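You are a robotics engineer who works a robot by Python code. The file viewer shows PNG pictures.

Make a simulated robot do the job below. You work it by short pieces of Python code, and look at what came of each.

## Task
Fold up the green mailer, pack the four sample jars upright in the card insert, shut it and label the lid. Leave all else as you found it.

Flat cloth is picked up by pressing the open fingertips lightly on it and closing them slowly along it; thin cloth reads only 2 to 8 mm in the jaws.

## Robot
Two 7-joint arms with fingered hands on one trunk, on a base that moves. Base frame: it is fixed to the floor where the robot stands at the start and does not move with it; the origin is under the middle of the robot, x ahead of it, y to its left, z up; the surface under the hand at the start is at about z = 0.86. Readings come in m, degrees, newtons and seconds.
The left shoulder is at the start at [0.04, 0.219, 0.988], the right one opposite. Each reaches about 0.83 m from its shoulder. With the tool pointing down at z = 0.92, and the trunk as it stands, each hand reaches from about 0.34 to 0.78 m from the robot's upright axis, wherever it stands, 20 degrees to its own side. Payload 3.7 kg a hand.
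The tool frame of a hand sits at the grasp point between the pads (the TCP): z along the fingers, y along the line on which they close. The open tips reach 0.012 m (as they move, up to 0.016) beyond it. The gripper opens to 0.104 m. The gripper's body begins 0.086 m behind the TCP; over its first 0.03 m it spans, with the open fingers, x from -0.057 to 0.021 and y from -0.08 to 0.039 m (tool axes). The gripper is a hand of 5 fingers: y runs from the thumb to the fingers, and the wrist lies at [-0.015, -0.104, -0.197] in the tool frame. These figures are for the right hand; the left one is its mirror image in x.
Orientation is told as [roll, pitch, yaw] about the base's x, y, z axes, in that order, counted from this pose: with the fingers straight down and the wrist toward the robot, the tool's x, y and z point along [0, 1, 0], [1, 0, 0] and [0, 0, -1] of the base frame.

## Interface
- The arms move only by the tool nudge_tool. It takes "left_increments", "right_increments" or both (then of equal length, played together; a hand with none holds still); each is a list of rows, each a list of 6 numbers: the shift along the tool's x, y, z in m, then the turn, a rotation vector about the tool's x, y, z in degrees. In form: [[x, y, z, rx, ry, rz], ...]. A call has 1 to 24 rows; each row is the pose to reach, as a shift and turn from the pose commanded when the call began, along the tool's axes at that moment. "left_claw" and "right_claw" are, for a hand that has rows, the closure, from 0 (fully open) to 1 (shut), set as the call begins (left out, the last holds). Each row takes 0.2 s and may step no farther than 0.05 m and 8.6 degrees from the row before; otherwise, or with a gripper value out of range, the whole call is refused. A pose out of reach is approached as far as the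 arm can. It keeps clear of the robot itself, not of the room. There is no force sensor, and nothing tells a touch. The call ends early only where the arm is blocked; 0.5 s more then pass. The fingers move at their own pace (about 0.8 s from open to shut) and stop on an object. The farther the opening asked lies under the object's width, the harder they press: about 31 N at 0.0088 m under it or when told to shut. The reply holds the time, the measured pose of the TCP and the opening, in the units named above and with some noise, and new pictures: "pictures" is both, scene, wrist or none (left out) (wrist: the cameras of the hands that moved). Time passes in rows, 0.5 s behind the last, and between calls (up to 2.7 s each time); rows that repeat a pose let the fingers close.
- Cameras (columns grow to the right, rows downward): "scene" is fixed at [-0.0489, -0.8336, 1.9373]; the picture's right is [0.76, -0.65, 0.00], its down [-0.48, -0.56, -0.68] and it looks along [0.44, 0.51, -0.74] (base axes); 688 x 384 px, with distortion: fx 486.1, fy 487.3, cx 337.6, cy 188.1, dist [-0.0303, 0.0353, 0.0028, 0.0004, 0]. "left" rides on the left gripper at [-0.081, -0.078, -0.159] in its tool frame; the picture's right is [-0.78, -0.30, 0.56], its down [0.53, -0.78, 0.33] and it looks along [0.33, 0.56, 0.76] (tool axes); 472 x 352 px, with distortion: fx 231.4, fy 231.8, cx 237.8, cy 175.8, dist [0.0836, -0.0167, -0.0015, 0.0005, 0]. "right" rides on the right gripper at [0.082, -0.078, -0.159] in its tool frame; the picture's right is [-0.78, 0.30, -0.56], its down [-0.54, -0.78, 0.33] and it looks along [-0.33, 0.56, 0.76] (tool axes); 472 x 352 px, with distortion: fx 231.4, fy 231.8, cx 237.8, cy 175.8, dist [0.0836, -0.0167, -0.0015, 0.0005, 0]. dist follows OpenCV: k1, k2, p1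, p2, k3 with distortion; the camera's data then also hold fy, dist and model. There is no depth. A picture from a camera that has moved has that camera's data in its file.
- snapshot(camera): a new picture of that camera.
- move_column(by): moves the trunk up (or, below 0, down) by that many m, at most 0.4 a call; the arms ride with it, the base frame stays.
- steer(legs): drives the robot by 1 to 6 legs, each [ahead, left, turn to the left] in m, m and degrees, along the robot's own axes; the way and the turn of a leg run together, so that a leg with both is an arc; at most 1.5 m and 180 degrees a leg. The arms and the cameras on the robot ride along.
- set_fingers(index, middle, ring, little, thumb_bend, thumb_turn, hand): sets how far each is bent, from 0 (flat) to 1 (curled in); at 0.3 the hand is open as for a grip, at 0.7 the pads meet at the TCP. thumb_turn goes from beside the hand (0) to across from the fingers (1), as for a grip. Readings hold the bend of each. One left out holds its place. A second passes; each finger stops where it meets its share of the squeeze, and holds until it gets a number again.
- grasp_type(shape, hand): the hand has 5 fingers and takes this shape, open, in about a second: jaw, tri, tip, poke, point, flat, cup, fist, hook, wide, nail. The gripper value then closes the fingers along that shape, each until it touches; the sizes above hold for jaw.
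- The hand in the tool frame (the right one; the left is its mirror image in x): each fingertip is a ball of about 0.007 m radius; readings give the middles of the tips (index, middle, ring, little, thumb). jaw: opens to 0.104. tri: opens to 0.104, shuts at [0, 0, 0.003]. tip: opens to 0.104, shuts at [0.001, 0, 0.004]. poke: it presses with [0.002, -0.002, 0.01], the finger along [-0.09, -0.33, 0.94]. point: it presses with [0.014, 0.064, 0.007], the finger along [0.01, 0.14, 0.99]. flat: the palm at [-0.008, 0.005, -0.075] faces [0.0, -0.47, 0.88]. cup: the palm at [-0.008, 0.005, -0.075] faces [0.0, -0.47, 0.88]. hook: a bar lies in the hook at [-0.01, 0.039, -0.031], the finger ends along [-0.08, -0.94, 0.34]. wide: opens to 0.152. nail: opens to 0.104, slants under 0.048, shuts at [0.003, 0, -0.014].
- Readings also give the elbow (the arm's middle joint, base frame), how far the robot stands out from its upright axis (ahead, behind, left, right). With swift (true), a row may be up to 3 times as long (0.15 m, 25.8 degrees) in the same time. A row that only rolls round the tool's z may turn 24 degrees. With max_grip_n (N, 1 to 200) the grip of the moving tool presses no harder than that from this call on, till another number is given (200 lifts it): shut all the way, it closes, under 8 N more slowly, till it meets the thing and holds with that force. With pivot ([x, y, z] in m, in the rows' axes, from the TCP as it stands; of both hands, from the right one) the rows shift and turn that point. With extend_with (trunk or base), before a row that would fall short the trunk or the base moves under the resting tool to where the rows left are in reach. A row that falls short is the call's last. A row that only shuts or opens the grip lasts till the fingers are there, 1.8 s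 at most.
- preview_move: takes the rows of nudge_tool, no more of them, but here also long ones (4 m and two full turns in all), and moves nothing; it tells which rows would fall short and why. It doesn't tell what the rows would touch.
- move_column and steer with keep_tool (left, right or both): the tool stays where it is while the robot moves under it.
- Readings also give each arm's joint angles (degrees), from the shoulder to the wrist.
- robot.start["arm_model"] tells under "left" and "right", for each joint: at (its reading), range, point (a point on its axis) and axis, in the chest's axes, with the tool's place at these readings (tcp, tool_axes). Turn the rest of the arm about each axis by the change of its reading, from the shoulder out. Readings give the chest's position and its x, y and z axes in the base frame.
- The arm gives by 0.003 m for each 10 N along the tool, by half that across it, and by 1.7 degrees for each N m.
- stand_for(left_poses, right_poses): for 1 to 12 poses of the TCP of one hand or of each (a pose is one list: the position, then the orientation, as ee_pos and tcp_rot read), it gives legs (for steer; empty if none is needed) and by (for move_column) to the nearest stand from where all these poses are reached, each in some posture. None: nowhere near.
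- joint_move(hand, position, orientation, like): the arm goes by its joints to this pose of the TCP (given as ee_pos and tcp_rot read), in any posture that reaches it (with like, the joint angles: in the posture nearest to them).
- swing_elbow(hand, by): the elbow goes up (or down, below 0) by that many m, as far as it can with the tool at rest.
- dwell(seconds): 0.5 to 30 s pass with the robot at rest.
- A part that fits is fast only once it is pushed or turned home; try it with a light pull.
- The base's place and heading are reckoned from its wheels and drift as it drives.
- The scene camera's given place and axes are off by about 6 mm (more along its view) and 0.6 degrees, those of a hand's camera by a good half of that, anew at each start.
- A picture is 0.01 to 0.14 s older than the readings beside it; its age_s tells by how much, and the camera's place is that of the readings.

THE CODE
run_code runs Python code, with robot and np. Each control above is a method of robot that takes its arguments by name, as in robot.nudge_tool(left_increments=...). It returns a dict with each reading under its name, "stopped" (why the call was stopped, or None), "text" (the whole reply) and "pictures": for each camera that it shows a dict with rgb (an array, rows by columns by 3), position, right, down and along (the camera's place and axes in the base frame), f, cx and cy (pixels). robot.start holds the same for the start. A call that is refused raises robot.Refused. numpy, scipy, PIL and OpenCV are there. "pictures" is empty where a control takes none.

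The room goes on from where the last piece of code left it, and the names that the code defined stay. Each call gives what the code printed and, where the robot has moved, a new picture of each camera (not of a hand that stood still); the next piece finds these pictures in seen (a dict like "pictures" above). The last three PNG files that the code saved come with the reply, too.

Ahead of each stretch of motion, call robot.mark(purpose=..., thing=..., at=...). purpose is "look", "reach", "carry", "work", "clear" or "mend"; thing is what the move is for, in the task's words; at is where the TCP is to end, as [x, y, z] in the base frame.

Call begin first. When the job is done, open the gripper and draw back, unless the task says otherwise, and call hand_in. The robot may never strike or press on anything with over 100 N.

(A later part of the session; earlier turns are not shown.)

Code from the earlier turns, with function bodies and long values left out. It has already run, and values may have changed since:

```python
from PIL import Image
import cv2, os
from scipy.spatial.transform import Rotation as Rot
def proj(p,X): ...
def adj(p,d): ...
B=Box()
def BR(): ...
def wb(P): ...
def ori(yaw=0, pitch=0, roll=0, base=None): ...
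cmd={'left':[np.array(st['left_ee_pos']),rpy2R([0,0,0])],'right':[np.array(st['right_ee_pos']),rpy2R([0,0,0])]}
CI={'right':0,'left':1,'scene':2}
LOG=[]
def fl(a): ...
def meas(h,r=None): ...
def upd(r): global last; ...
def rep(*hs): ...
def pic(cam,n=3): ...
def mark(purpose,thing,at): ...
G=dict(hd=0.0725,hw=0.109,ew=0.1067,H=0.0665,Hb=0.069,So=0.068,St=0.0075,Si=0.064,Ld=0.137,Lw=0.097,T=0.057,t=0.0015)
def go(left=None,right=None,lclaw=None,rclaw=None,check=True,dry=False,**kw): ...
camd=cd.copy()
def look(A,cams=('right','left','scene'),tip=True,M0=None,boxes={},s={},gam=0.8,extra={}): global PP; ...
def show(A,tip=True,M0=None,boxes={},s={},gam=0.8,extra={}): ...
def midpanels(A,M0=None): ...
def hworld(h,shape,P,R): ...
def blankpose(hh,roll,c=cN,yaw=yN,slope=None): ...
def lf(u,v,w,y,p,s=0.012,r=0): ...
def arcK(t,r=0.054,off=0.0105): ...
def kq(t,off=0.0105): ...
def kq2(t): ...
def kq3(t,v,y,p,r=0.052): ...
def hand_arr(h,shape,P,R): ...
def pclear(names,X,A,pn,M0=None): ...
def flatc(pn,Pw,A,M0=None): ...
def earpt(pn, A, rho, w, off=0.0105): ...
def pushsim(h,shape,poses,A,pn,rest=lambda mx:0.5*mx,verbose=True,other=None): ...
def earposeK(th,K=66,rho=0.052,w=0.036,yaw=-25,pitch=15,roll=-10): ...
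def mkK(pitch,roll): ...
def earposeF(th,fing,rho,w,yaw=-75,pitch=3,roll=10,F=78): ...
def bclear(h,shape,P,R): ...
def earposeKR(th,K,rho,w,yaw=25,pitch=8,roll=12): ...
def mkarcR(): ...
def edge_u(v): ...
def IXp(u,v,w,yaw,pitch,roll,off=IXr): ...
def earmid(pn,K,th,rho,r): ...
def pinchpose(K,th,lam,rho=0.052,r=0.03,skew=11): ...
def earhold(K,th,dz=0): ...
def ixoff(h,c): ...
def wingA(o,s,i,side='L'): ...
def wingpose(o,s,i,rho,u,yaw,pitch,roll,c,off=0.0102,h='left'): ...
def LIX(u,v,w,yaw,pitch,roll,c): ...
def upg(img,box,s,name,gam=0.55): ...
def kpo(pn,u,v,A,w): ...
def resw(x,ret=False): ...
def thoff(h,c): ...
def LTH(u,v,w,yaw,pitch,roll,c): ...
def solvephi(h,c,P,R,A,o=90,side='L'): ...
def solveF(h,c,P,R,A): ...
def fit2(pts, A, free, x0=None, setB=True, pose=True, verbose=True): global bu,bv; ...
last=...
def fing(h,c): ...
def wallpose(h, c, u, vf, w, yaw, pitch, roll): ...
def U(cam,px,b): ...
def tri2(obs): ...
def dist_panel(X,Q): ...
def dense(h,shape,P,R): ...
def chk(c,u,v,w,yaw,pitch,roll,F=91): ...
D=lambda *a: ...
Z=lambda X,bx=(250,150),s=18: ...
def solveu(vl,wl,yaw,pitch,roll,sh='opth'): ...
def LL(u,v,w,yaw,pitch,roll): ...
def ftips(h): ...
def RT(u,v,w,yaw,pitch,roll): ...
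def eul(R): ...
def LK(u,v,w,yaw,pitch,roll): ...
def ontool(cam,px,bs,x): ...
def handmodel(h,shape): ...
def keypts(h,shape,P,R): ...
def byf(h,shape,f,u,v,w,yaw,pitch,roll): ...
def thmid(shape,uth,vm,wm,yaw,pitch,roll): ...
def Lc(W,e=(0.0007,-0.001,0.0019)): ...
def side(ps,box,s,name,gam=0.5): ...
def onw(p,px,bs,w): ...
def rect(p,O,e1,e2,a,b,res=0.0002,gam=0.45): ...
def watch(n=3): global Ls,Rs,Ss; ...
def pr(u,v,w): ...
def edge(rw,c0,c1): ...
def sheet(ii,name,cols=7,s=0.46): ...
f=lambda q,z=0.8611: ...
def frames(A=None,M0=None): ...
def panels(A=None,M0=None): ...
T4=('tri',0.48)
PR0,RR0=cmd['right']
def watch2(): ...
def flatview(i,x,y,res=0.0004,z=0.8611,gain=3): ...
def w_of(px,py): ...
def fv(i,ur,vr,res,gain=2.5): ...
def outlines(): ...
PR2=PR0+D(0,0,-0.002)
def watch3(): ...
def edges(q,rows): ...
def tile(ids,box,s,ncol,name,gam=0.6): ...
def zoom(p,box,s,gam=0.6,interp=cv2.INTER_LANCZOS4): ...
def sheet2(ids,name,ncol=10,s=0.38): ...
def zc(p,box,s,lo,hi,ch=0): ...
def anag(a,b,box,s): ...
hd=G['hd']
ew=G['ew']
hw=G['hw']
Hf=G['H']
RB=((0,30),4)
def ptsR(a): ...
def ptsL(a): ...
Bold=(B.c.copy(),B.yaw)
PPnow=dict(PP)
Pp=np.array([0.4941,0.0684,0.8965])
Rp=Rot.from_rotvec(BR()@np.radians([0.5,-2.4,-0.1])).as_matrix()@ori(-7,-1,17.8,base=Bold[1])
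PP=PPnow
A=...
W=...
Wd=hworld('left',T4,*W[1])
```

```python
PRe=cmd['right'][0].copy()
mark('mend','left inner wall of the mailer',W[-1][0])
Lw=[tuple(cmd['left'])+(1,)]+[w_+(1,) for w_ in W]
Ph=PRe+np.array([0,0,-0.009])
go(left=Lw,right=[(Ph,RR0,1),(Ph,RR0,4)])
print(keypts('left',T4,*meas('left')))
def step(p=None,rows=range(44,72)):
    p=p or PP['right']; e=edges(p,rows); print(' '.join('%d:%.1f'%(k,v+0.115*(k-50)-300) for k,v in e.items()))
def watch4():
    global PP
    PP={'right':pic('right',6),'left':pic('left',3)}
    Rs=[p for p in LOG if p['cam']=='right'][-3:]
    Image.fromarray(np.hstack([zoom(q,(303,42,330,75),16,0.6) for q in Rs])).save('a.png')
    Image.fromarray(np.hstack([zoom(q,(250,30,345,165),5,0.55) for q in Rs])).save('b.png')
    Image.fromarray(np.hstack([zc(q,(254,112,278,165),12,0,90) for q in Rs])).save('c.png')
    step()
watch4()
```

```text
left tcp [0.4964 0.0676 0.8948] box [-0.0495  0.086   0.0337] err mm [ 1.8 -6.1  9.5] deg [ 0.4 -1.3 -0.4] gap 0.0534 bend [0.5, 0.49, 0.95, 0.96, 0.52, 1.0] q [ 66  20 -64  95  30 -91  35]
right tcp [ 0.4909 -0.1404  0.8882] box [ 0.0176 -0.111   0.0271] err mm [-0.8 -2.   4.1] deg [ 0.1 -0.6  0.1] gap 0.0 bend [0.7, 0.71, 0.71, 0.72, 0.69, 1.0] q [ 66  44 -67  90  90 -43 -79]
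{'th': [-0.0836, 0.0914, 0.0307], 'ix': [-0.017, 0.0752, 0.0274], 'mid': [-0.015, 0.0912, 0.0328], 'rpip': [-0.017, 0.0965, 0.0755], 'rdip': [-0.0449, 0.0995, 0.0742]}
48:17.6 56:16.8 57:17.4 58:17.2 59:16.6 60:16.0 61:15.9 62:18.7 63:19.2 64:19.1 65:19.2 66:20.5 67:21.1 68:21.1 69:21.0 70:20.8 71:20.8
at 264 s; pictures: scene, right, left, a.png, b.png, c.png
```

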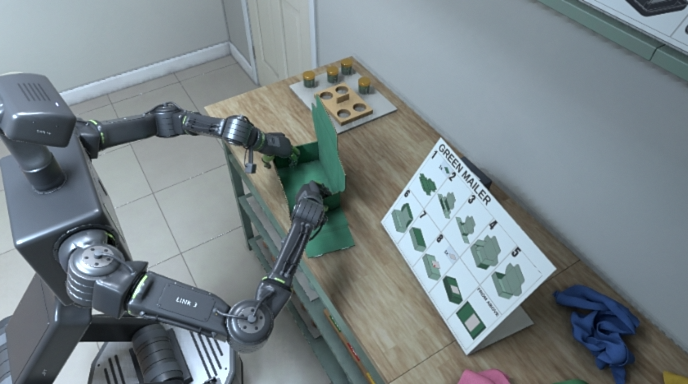

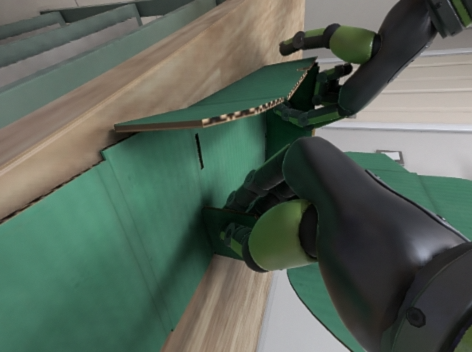

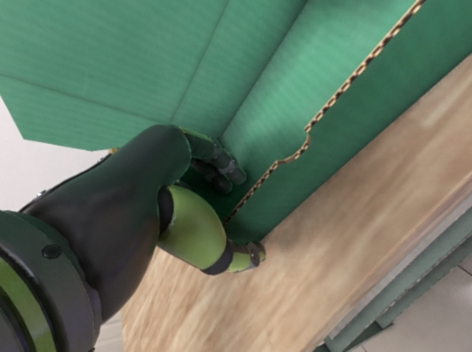

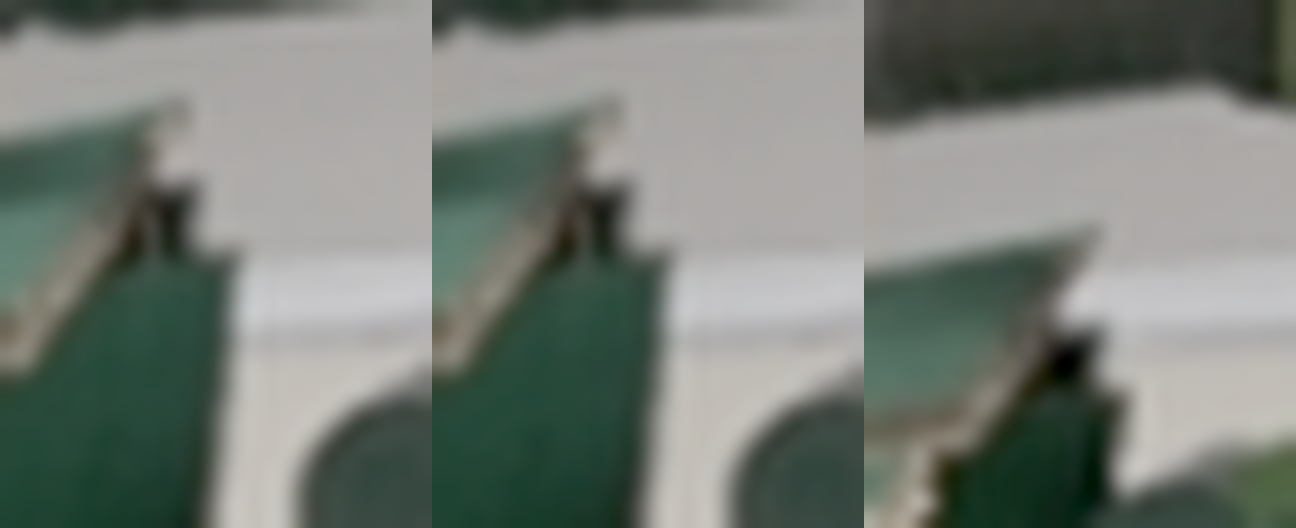

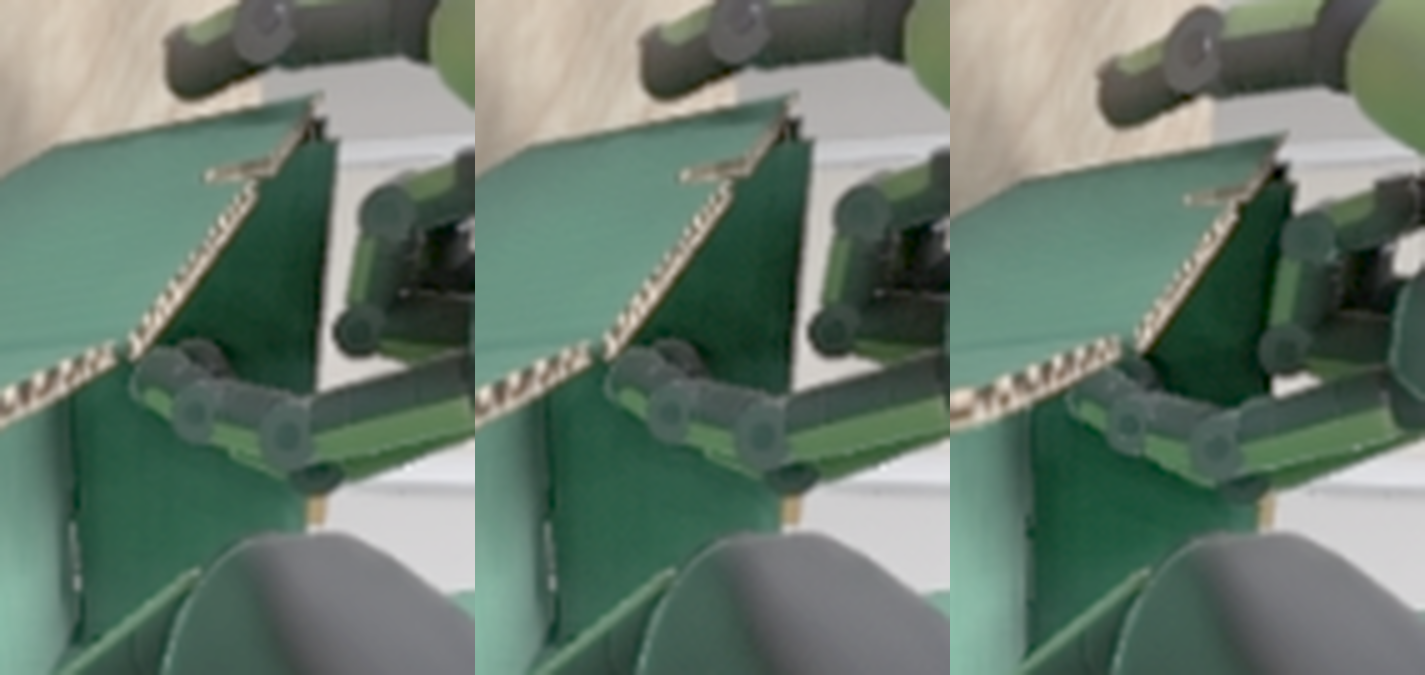

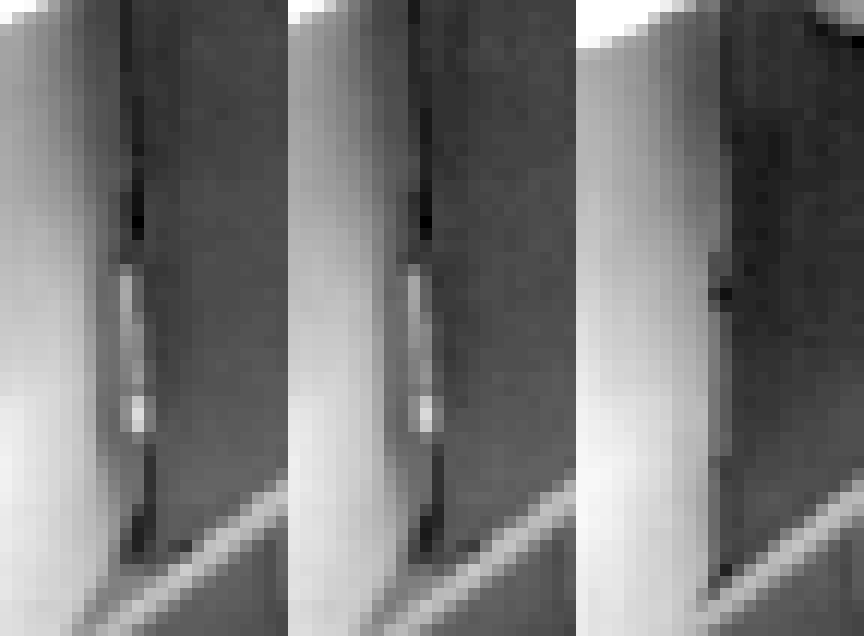

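```python
PP['scene']=pic('scene',6)
Image.fromarray(zoom(PP['right'],(0,30,340,352),4,0.6)).save('a.png')
Image.fromarray(zoom(PP['left'],(0,0,472,352),3,0.7)).save('b.png')
Image.fromarray(zoom(PP['scene'],(230,80,380,270),6,0.7)).save('c.png')
```

```text
at 264 s; pictures: a.png, b.png, c.png
```

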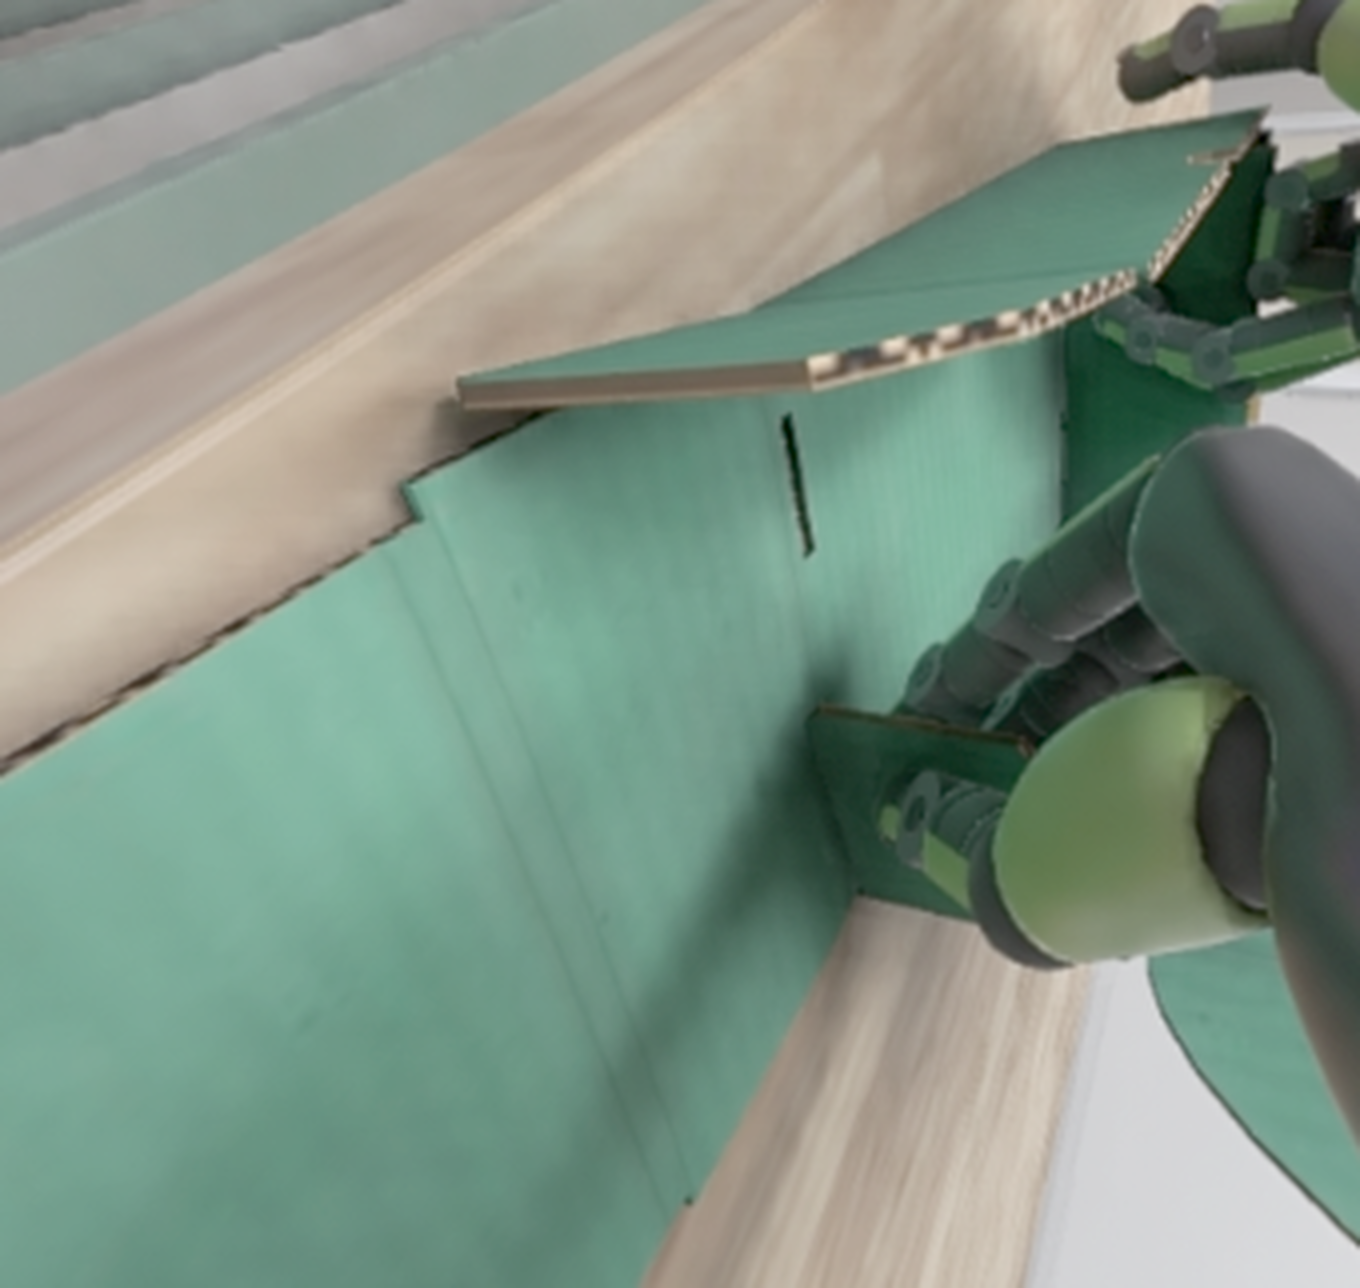

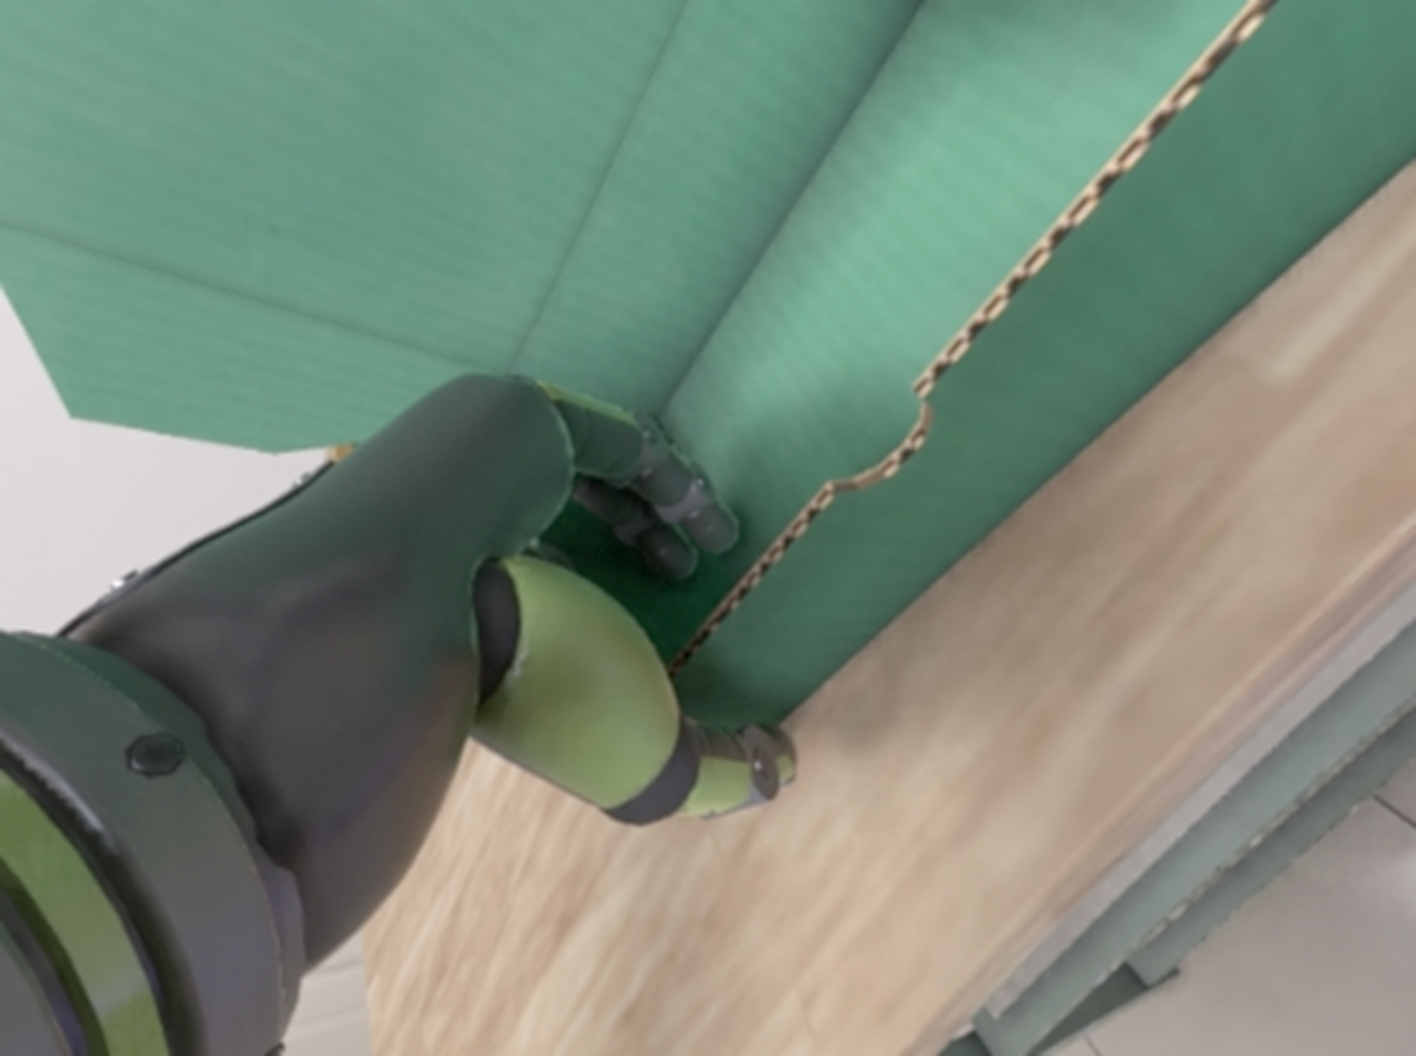

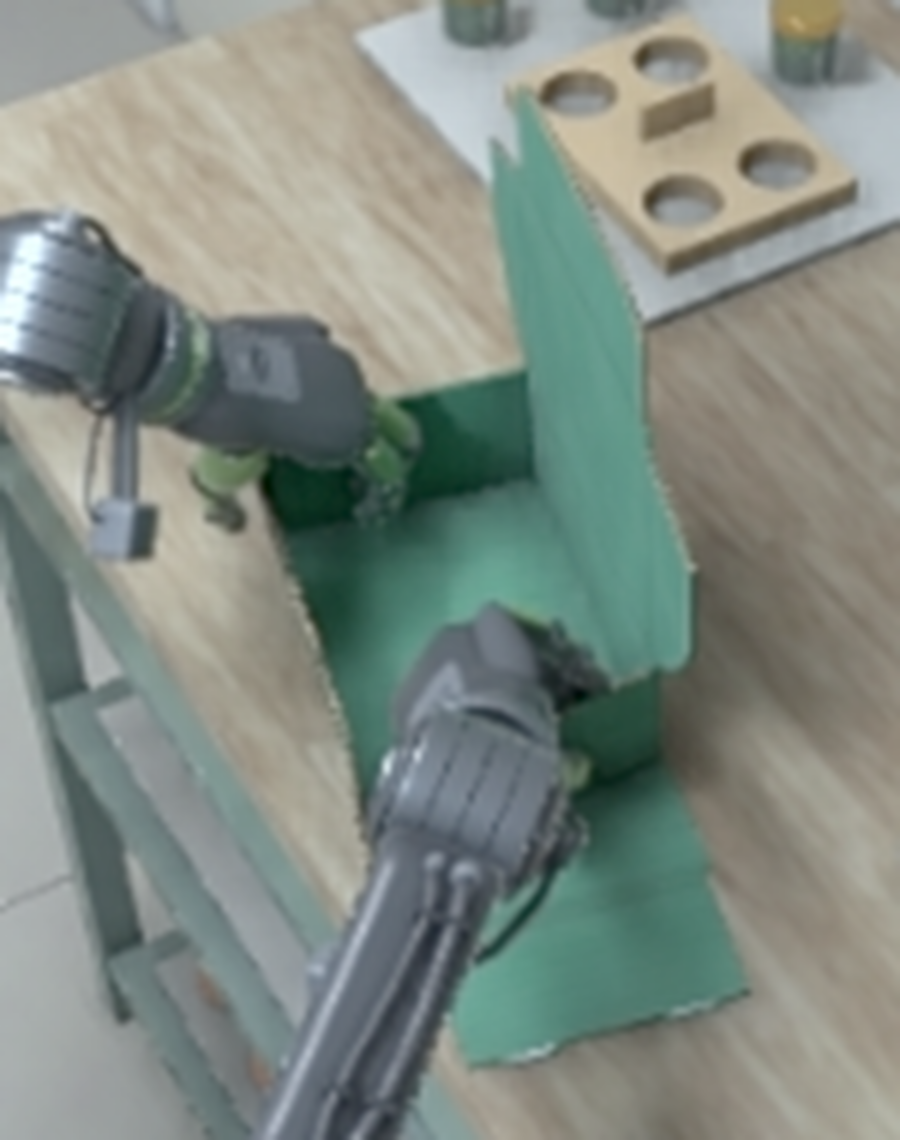

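```python
A=fit2(ptsR([(1060,143),(1268,106),(456,380),(806,357),(404,486),(690,1203),(857,896),(1147,270)])+ptsL([(913,384),(828,481)]),A,['F','eFR'])
print('now',keypts('left',T4,*meas('left'))); rep(); print(eul(cmd['left'][1]),keypts('left',T4,*cmd['left']))
A.update(K=92,sL=85,iL=95)
show(A,gam=0.7,boxes={'right':(180,10,370,180),'left':(160,90,350,270)},s={'right':6,'left':6})
```

```text
d [3.9 0. ] -2.08 {'F': np.float64(83.4), 'eFR': np.float64(-7.5)} res [1.  1.7 6.2 2.8 3.6 2.  2.6 3.4 1.7 2.2] B [ 0.5169 -0.0302  0.8611] -22.4
now {'th': [-0.0905, 0.0868, 0.0307], 'ix': [-0.0233, 0.073, 0.0274], 'mid': [-0.0219, 0.0891, 0.0328], 'rpip': [-0.0241, 0.0943, 0.0755], 'rdip': [-0.052, 0.0962, 0.0742]}
left tcp [0.4964 0.0676 0.8948] box [-0.0562  0.0826  0.0337] err mm [ 2.  -6.   9.5] deg [ 0.5 -1.2 -0.4] gap 0.0534 bend [0.5, 0.49, 0.95, 0.96, 0.52, 1.0] q [ 66  20 -64  95  30 -91  35]
right tcp [ 0.4909 -0.1404  0.8882] box [ 0.018  -0.1118  0.0271] err mm [-0.7 -2.   4.1] deg [ 0.1 -0.6  0.1] gap 0.0 bend [0.7, 0.71, 0.71, 0.72, 0.69, 1.0] q [ 66  44 -67  90  90 -43 -79]
[-4.9 -1.  17.8] {'th': [-0.0925, 0.0925, 0.022], 'ix': [-0.0254, 0.0792, 0.0173], 'mid': [-0.0239, 0.0953, 0.0225], 'rpip': [-0.0253, 0.1008, 0.0652], 'rdip': [-0.0532, 0.1026, 0.0645]}
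at 264 s; pictures: a.png, b.png, c.png
```

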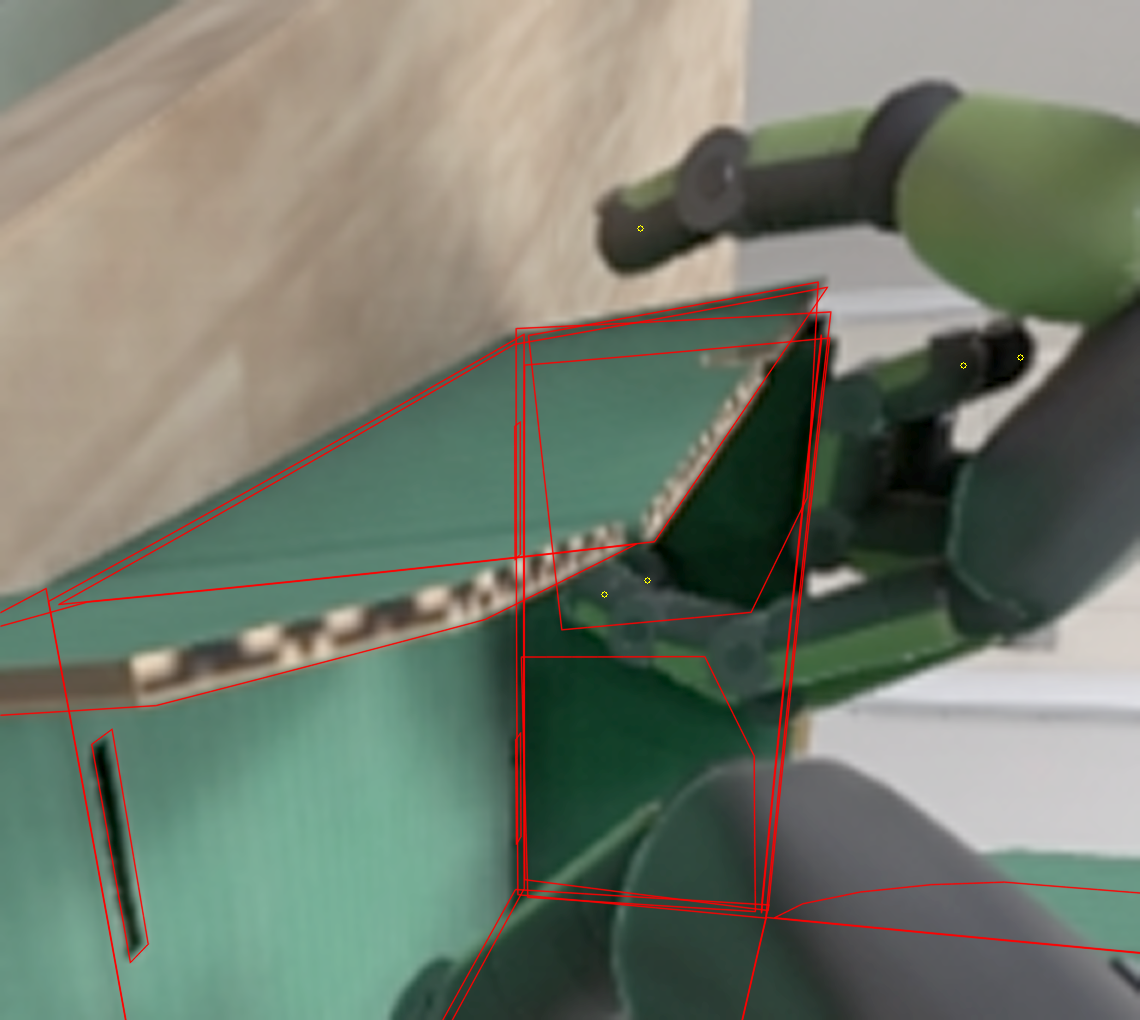

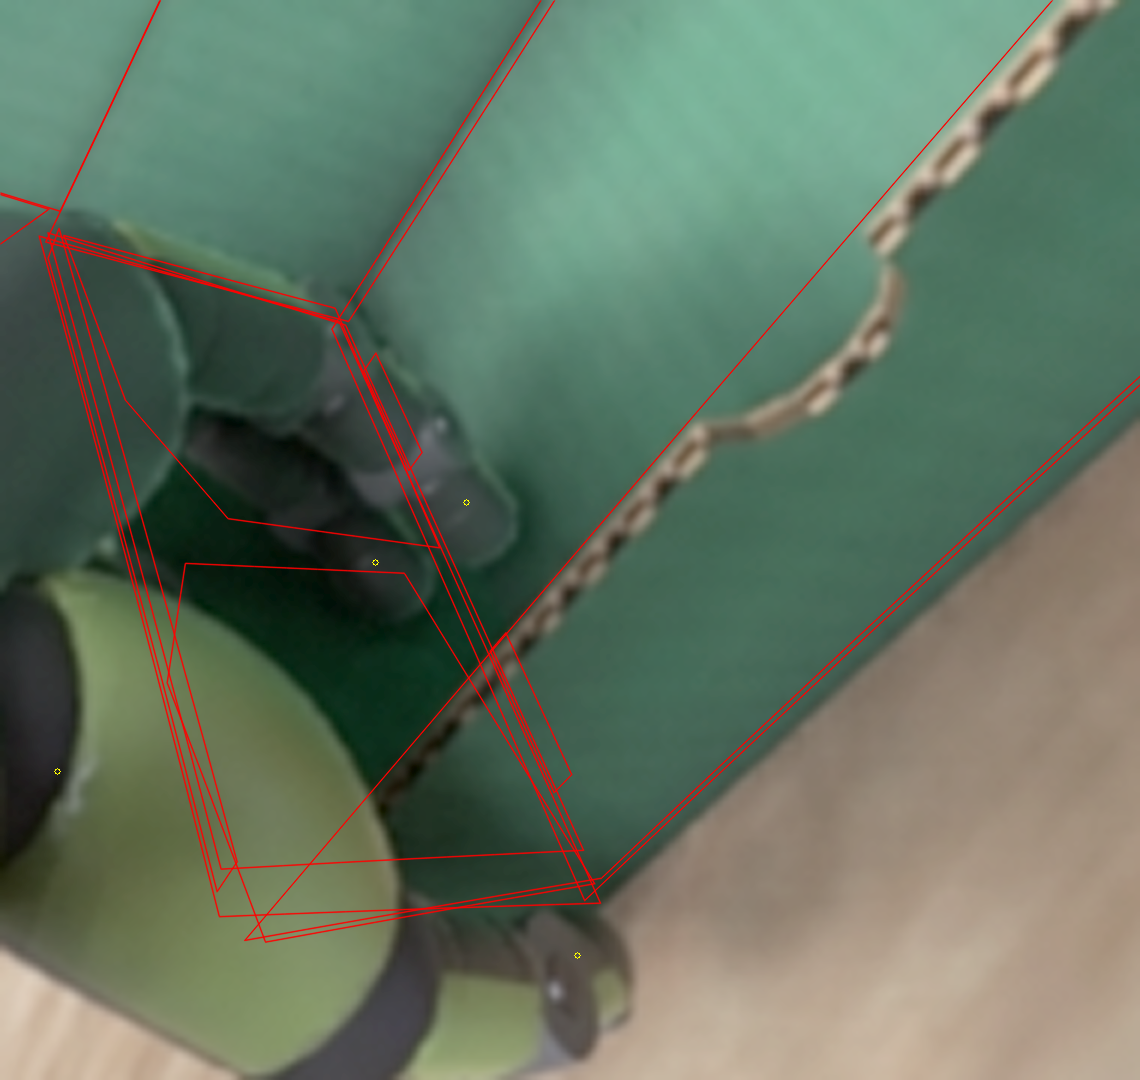

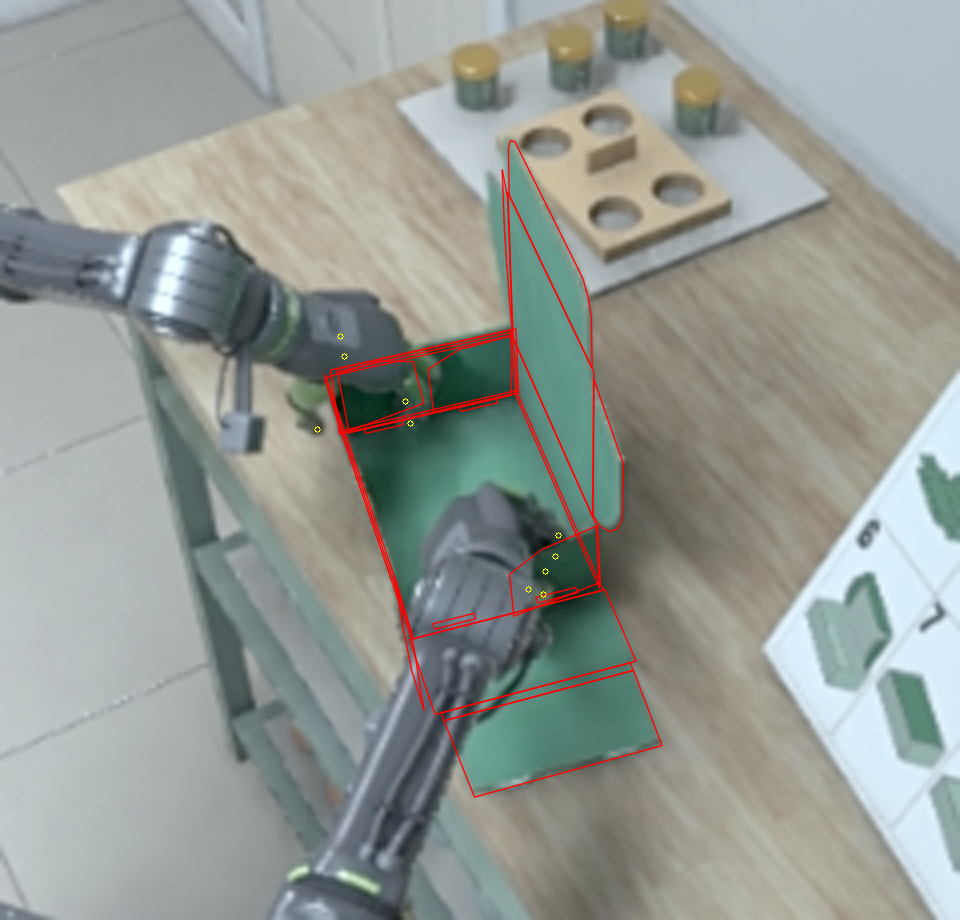

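```python
import matplotlib
try:
    matplotlib.use('Agg'); import matplotlib.pyplot as plt; HAVE=True
except Exception as e: HAVE=False; print(e)
Bs={'328':(np.array([0.511,-0.0294,0.8611]),-18.89),'331':(np.array([0.5129,-0.0302,0.8611]),-20.32),'now':(B.c.copy(),B.yaw)}
def prof(p,c,yaw,u0=0.02,u1=0.055):
    R=Rot.from_euler('z',yaw,degrees=True).as_matrix(); q=adj(p,camd[CI[p['cam']]])
    ww=np.arange(-0.02,0.09,0.0002); uu=np.arange(u0,u1,0.0005)
    X=c+uu[None,:,None]*R[:,0]+0.0992*R[:,1]+ww[:,None,None]*R[:,2]
    uv=proj(q,X.reshape(-1,3)).reshape(len(ww),len(uu),2).astype(np.float32)
    im=cv2.remap(p['rgb'].astype(np.float32),uv[...,0],uv[...,1],cv2.INTER_CUBIC)
    return ww,im.mean(1)
fig,ax=plt.subplots(2,1,figsize=(14,9))
for k,p in (('328',LOG[328]),('331',LOG[331]),('now',LOG[-1])):
    ww,g=prof(p,*Bs[k]); ax[0].plot(ww*1000,g[:,1],label=k); ax[1].plot(ww*1000,g[:,0],label=k)
for a_ in ax: a_.grid(); a_.legend(); a_.set_xticks(range(-20,91,5))
fig.savefig('a.png'); print(LOG[-1]['cam'], wb(LOG[-1]['position']))
```

```text
Traceback (most recent call last):
  File "code237", line 1, in <module>
    import matplotlib
ModuleNotFoundError: No module named 'matplotlib'
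at 264 s; pictures: none, as the robot has not moved
```

```python
Bs={'328':(np.array([0.511,-0.0294,0.8611]),-18.89),'331':(np.array([0.5129,-0.0302,0.8611]),-20.32),'now':(B.c.copy(),B.yaw)}
def prof(p,c,yaw,u0=0.02,u1=0.055,v0=0.0992):
    R=Rot.from_euler('z',yaw,degrees=True).as_matrix(); q=adj(p,camd[CI[p['cam']]])
    ww=np.arange(-0.02,0.09,0.0002); uu=np.arange(u0,u1,0.0005)
    X=c+uu[None,:,None]*R[:,0]+v0*R[:,1]+ww[:,None,None]*R[:,2]
    uv=proj(q,X.reshape(-1,3)).reshape(len(ww),len(uu),2).astype(np.float32)
    im=cv2.remap(p['rgb'].astype(np.float32),uv[...,0],uv[...,1],cv2.INTER_CUBIC)
    return ww,im.mean(1)
def plot(curves,name,W=1400,H=700,xr=None,yr=None,xt=5):
    im=np.full((H,W,3),255,np.uint8); xr=xr or (min(c[0].min() for c in curves),max(c[0].max() for c in curves)); yr=yr or (min(c[1].min() for c in curves),max(c[1].max() for c in curves))
    fx=lambda x:(x-xr[0])/(xr[1]-xr[0])*(W-1); fy=lambda y:(1-(y-yr[0])/(yr[1]-yr[0]))*(H-1)
    for x in np.arange(np.ceil(xr[0]/xt)*xt,xr[1],xt): cv2.line(im,(int(fx(x)),0),(int(fx(x)),H),(220,220,220),1); cv2.putText(im,'%g'%x,(int(fx(x))+2,H-4),0,0.45,(0,0,0),1)
    cols=[(255,0,0),(0,160,0),(0,0,255),(200,120,0),(160,0,160),(0,160,160)]
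    for i,c in enumerate(curves):
        cv2.polylines(im,[np.c_[fx(c[0]),fy(c[1])].round().astype(np.int32)],False,cols[i%6],2,cv2.LINE_AA); cv2.putText(im,c[2],(W//2,20+20*i),0,0.6,cols[i%6],2)
    Image.fromarray(im).save(name)
cur=[]
for k,p in (('328',LOG[328]),('331',LOG[331]),('now',LOG[-1])):
    ww,g=prof(p,*Bs[k],u0=0.028,u1=0.05); cur.append((ww*1000,g[:,1],k))
plot(cur,'a.png'); print(LOG[-1]['cam'], wb(LOG[-1]['position']))
Image.fromarray(np.hstack([zoom(q,(268,135,328,180),10,0.7) for q in (LOG[328],LOG[331],LOG[-1])])).save('b.png')
```

```text
scene [-0.21703003 -0.95827067  1.0762    ]
at 264 s; pictures: a.png, b.png
```

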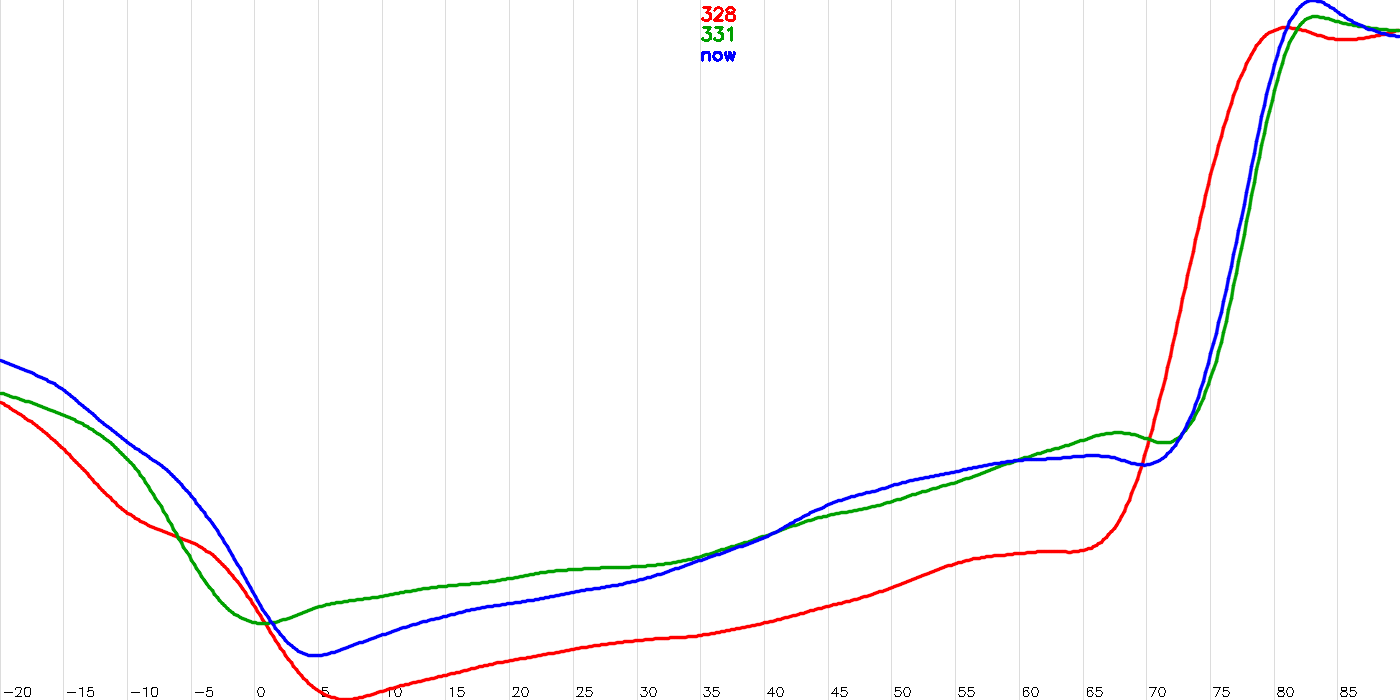

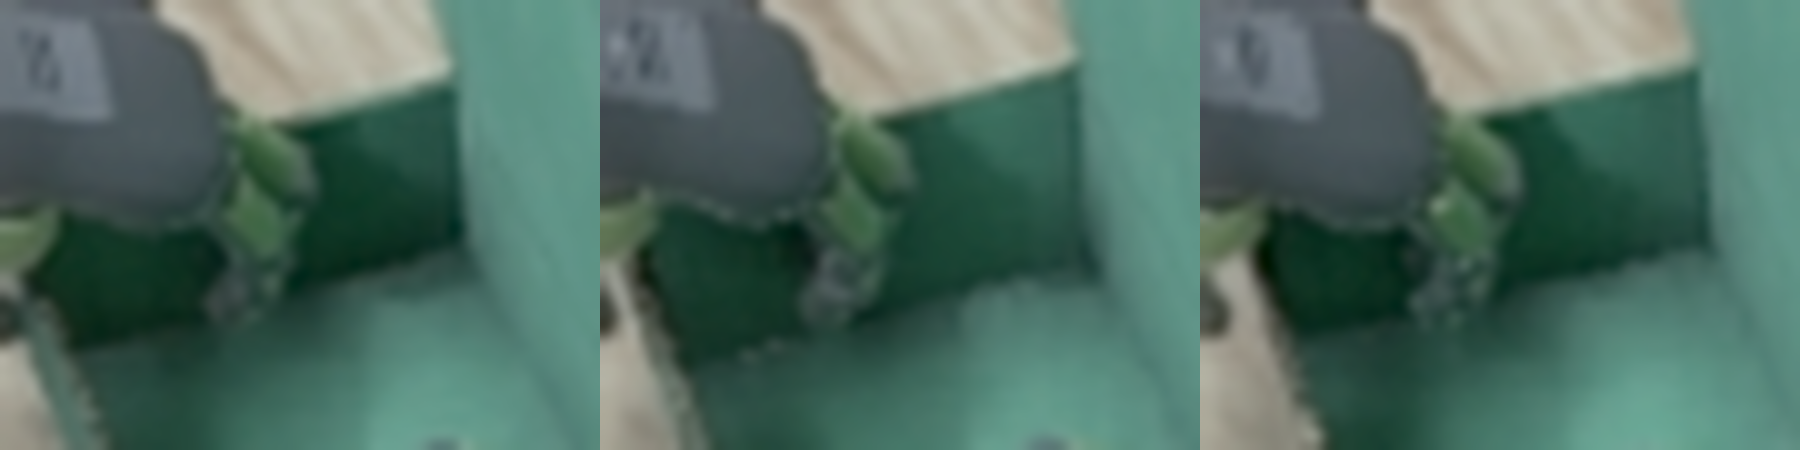

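```python
cur=[]
for k,p in (('328',LOG[328]),('331',LOG[331]),('now',LOG[-1])):
    ww,g=prof(p,*Bs[k],u0=0.028,u1=0.05); cur+= [(ww*1000,g[:,1],k+' G'),(ww*1000,g[:,0],k+' R')]
plot(cur,'a.png',xr=(55,90),xt=2)
ids=[i for i,q in enumerate(LOG) if q['cam']=='scene' and q['clock']>150]
o=[]
for i in ids[-36:]:
    im=zoom(LOG[i],(262,128,332,188),4,0.7).copy(); cv2.putText(im,'%d t%.0f'%(i,LOG[i]['clock']),(3,14),0,0.5,(255,0,0),1); o.append(im)
Image.fromarray(np.vstack([np.hstack(o[i:i+6]) for i in range(0,36,6)])).save('b.png')
```

```text
at 264 s; pictures: a.png, b.png
```

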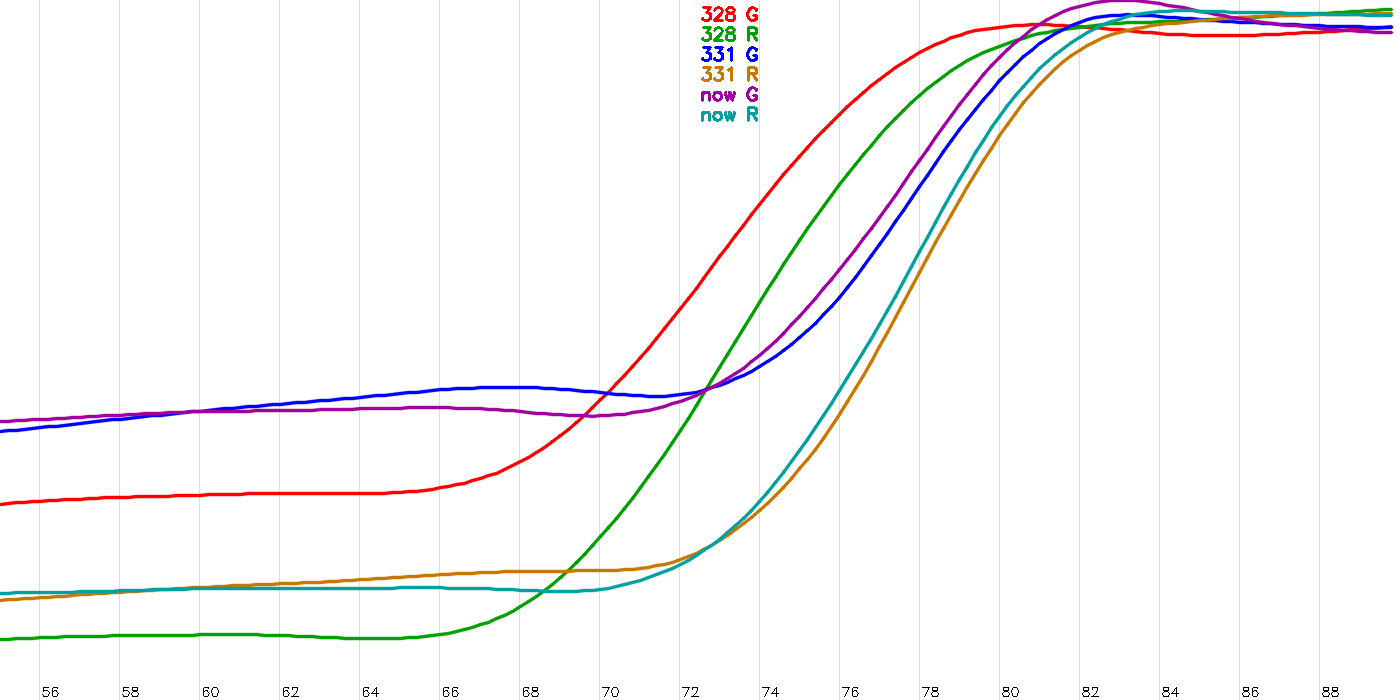

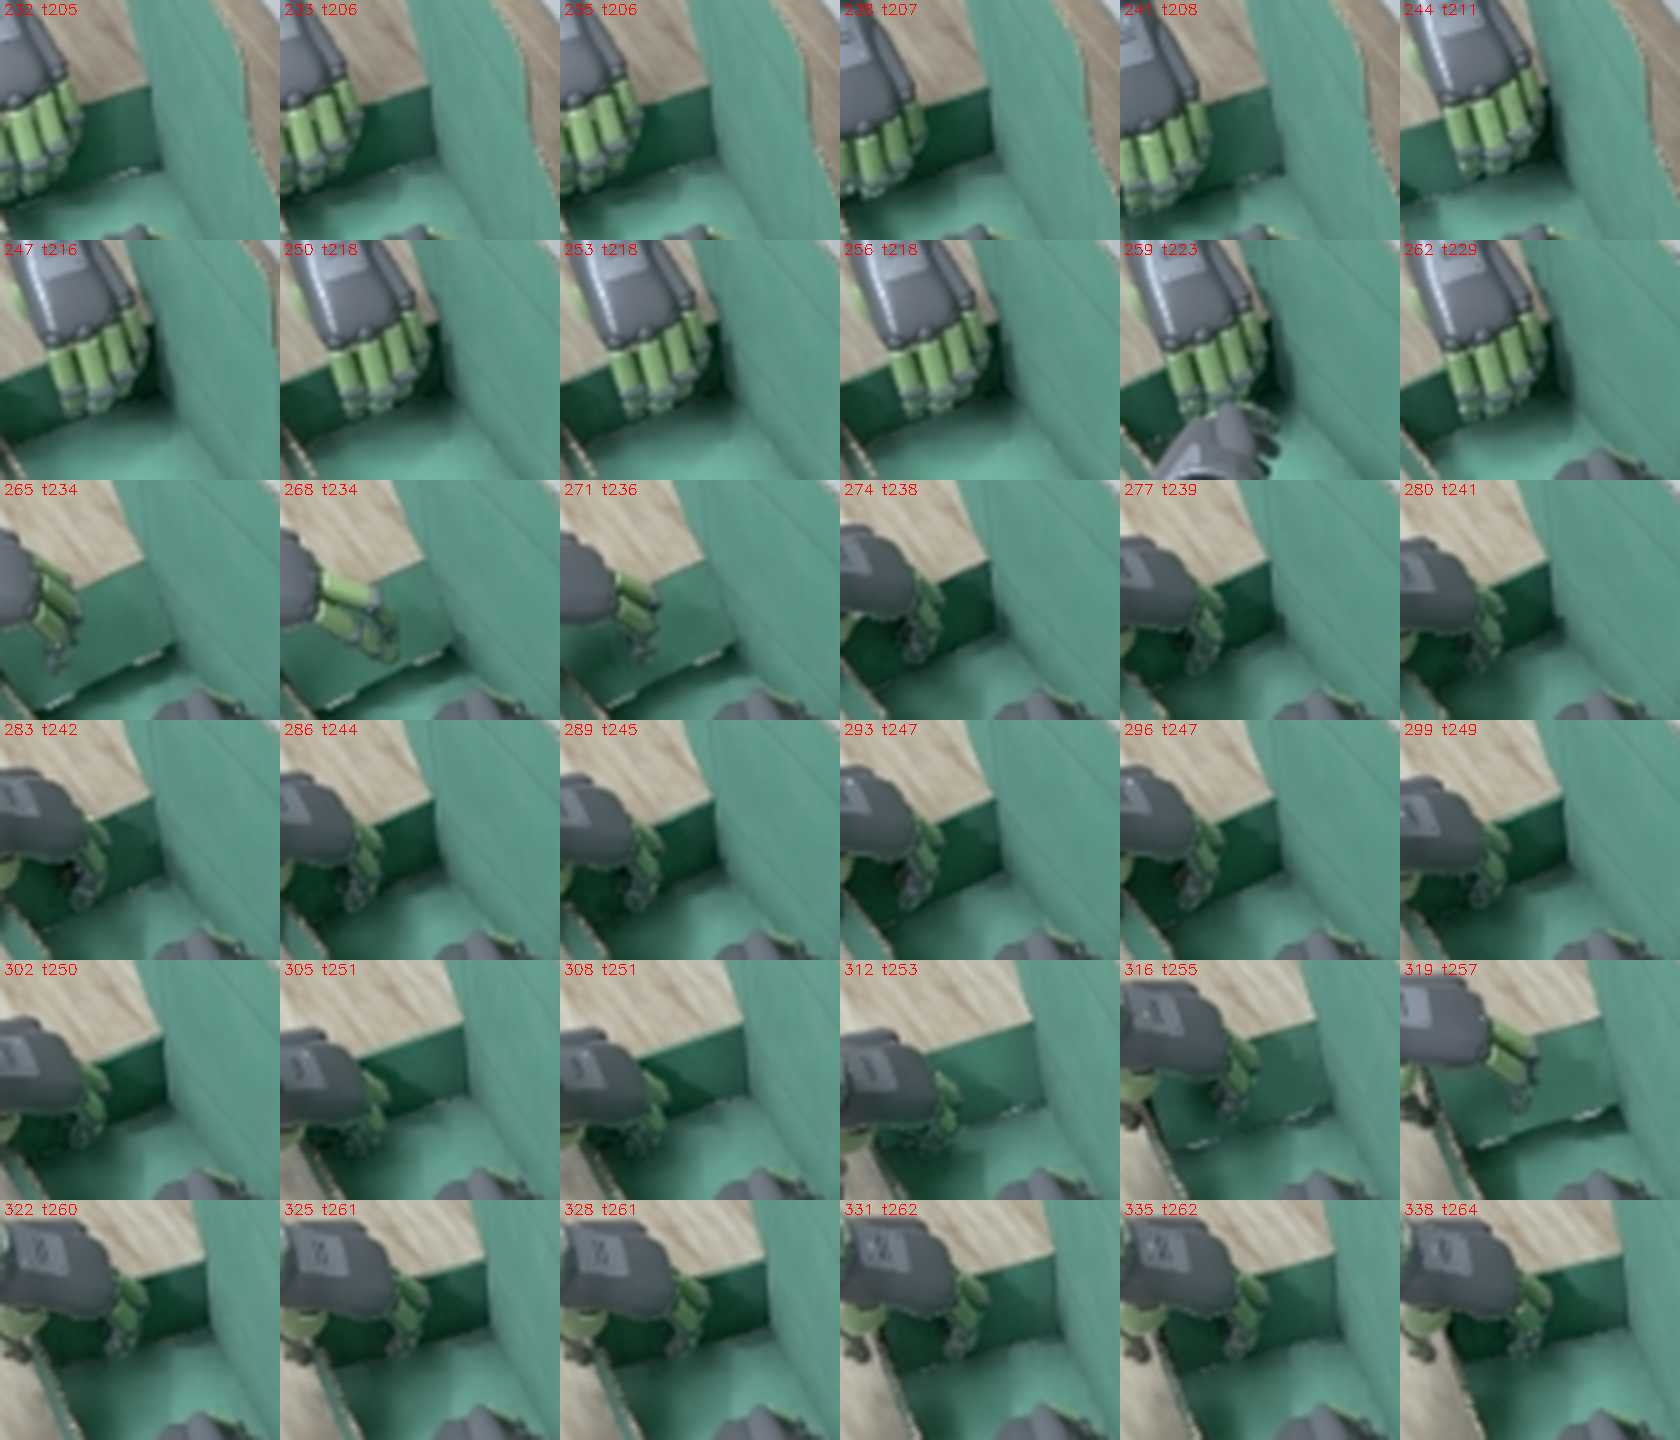

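```python
mark('mend','front wall of the mailer',meas('left')[0])
r=upd(robot.set_fingers(thumb_bend=0.575,hand='left'))
rep(); print(last['left_fingertips'])
watch4()
```

```text
left tcp [0.4962 0.0679 0.8946] box [-0.0565  0.0828  0.0335] err mm [ 1.7 -5.8  9.3] deg [ 0.9 -1.3 -0.6] gap 0.044 bend [0.5, 0.49, 0.95, 0.96, 0.55, 1.0] q [ 66  20 -64  95  30 -91  35]
right tcp [ 0.4909 -0.14    0.8881] box [ 0.0178 -0.1114  0.027 ] err mm [-0.9 -1.7  4. ] deg [ 0.1 -0.6  0.1] gap 0.0 bend [0.71, 0.71, 0.71, 0.73, 0.69, 1.0] q [ 66  44 -67  90  90 -43 -79]
[[-0.0092, 0.0344, 0.0038], [0.0091, 0.0338, 0.0053], [0.0242, -0.0074, -0.055], [0.0372, -0.0078, -0.0617], [-0.0004, -0.0258, 0.0026]]
51:22.4 52:18.5 53:14.7 54:10.7 58:17.3 59:17.2 60:16.9 61:16.7 62:18.1 63:19.3 64:19.3 65:19.2 66:20.1 67:20.8 68:20.8 69:20.6 70:20.6 71:20.8
at 265 s; pictures: scene, left, a.png, b.png, c.png
```

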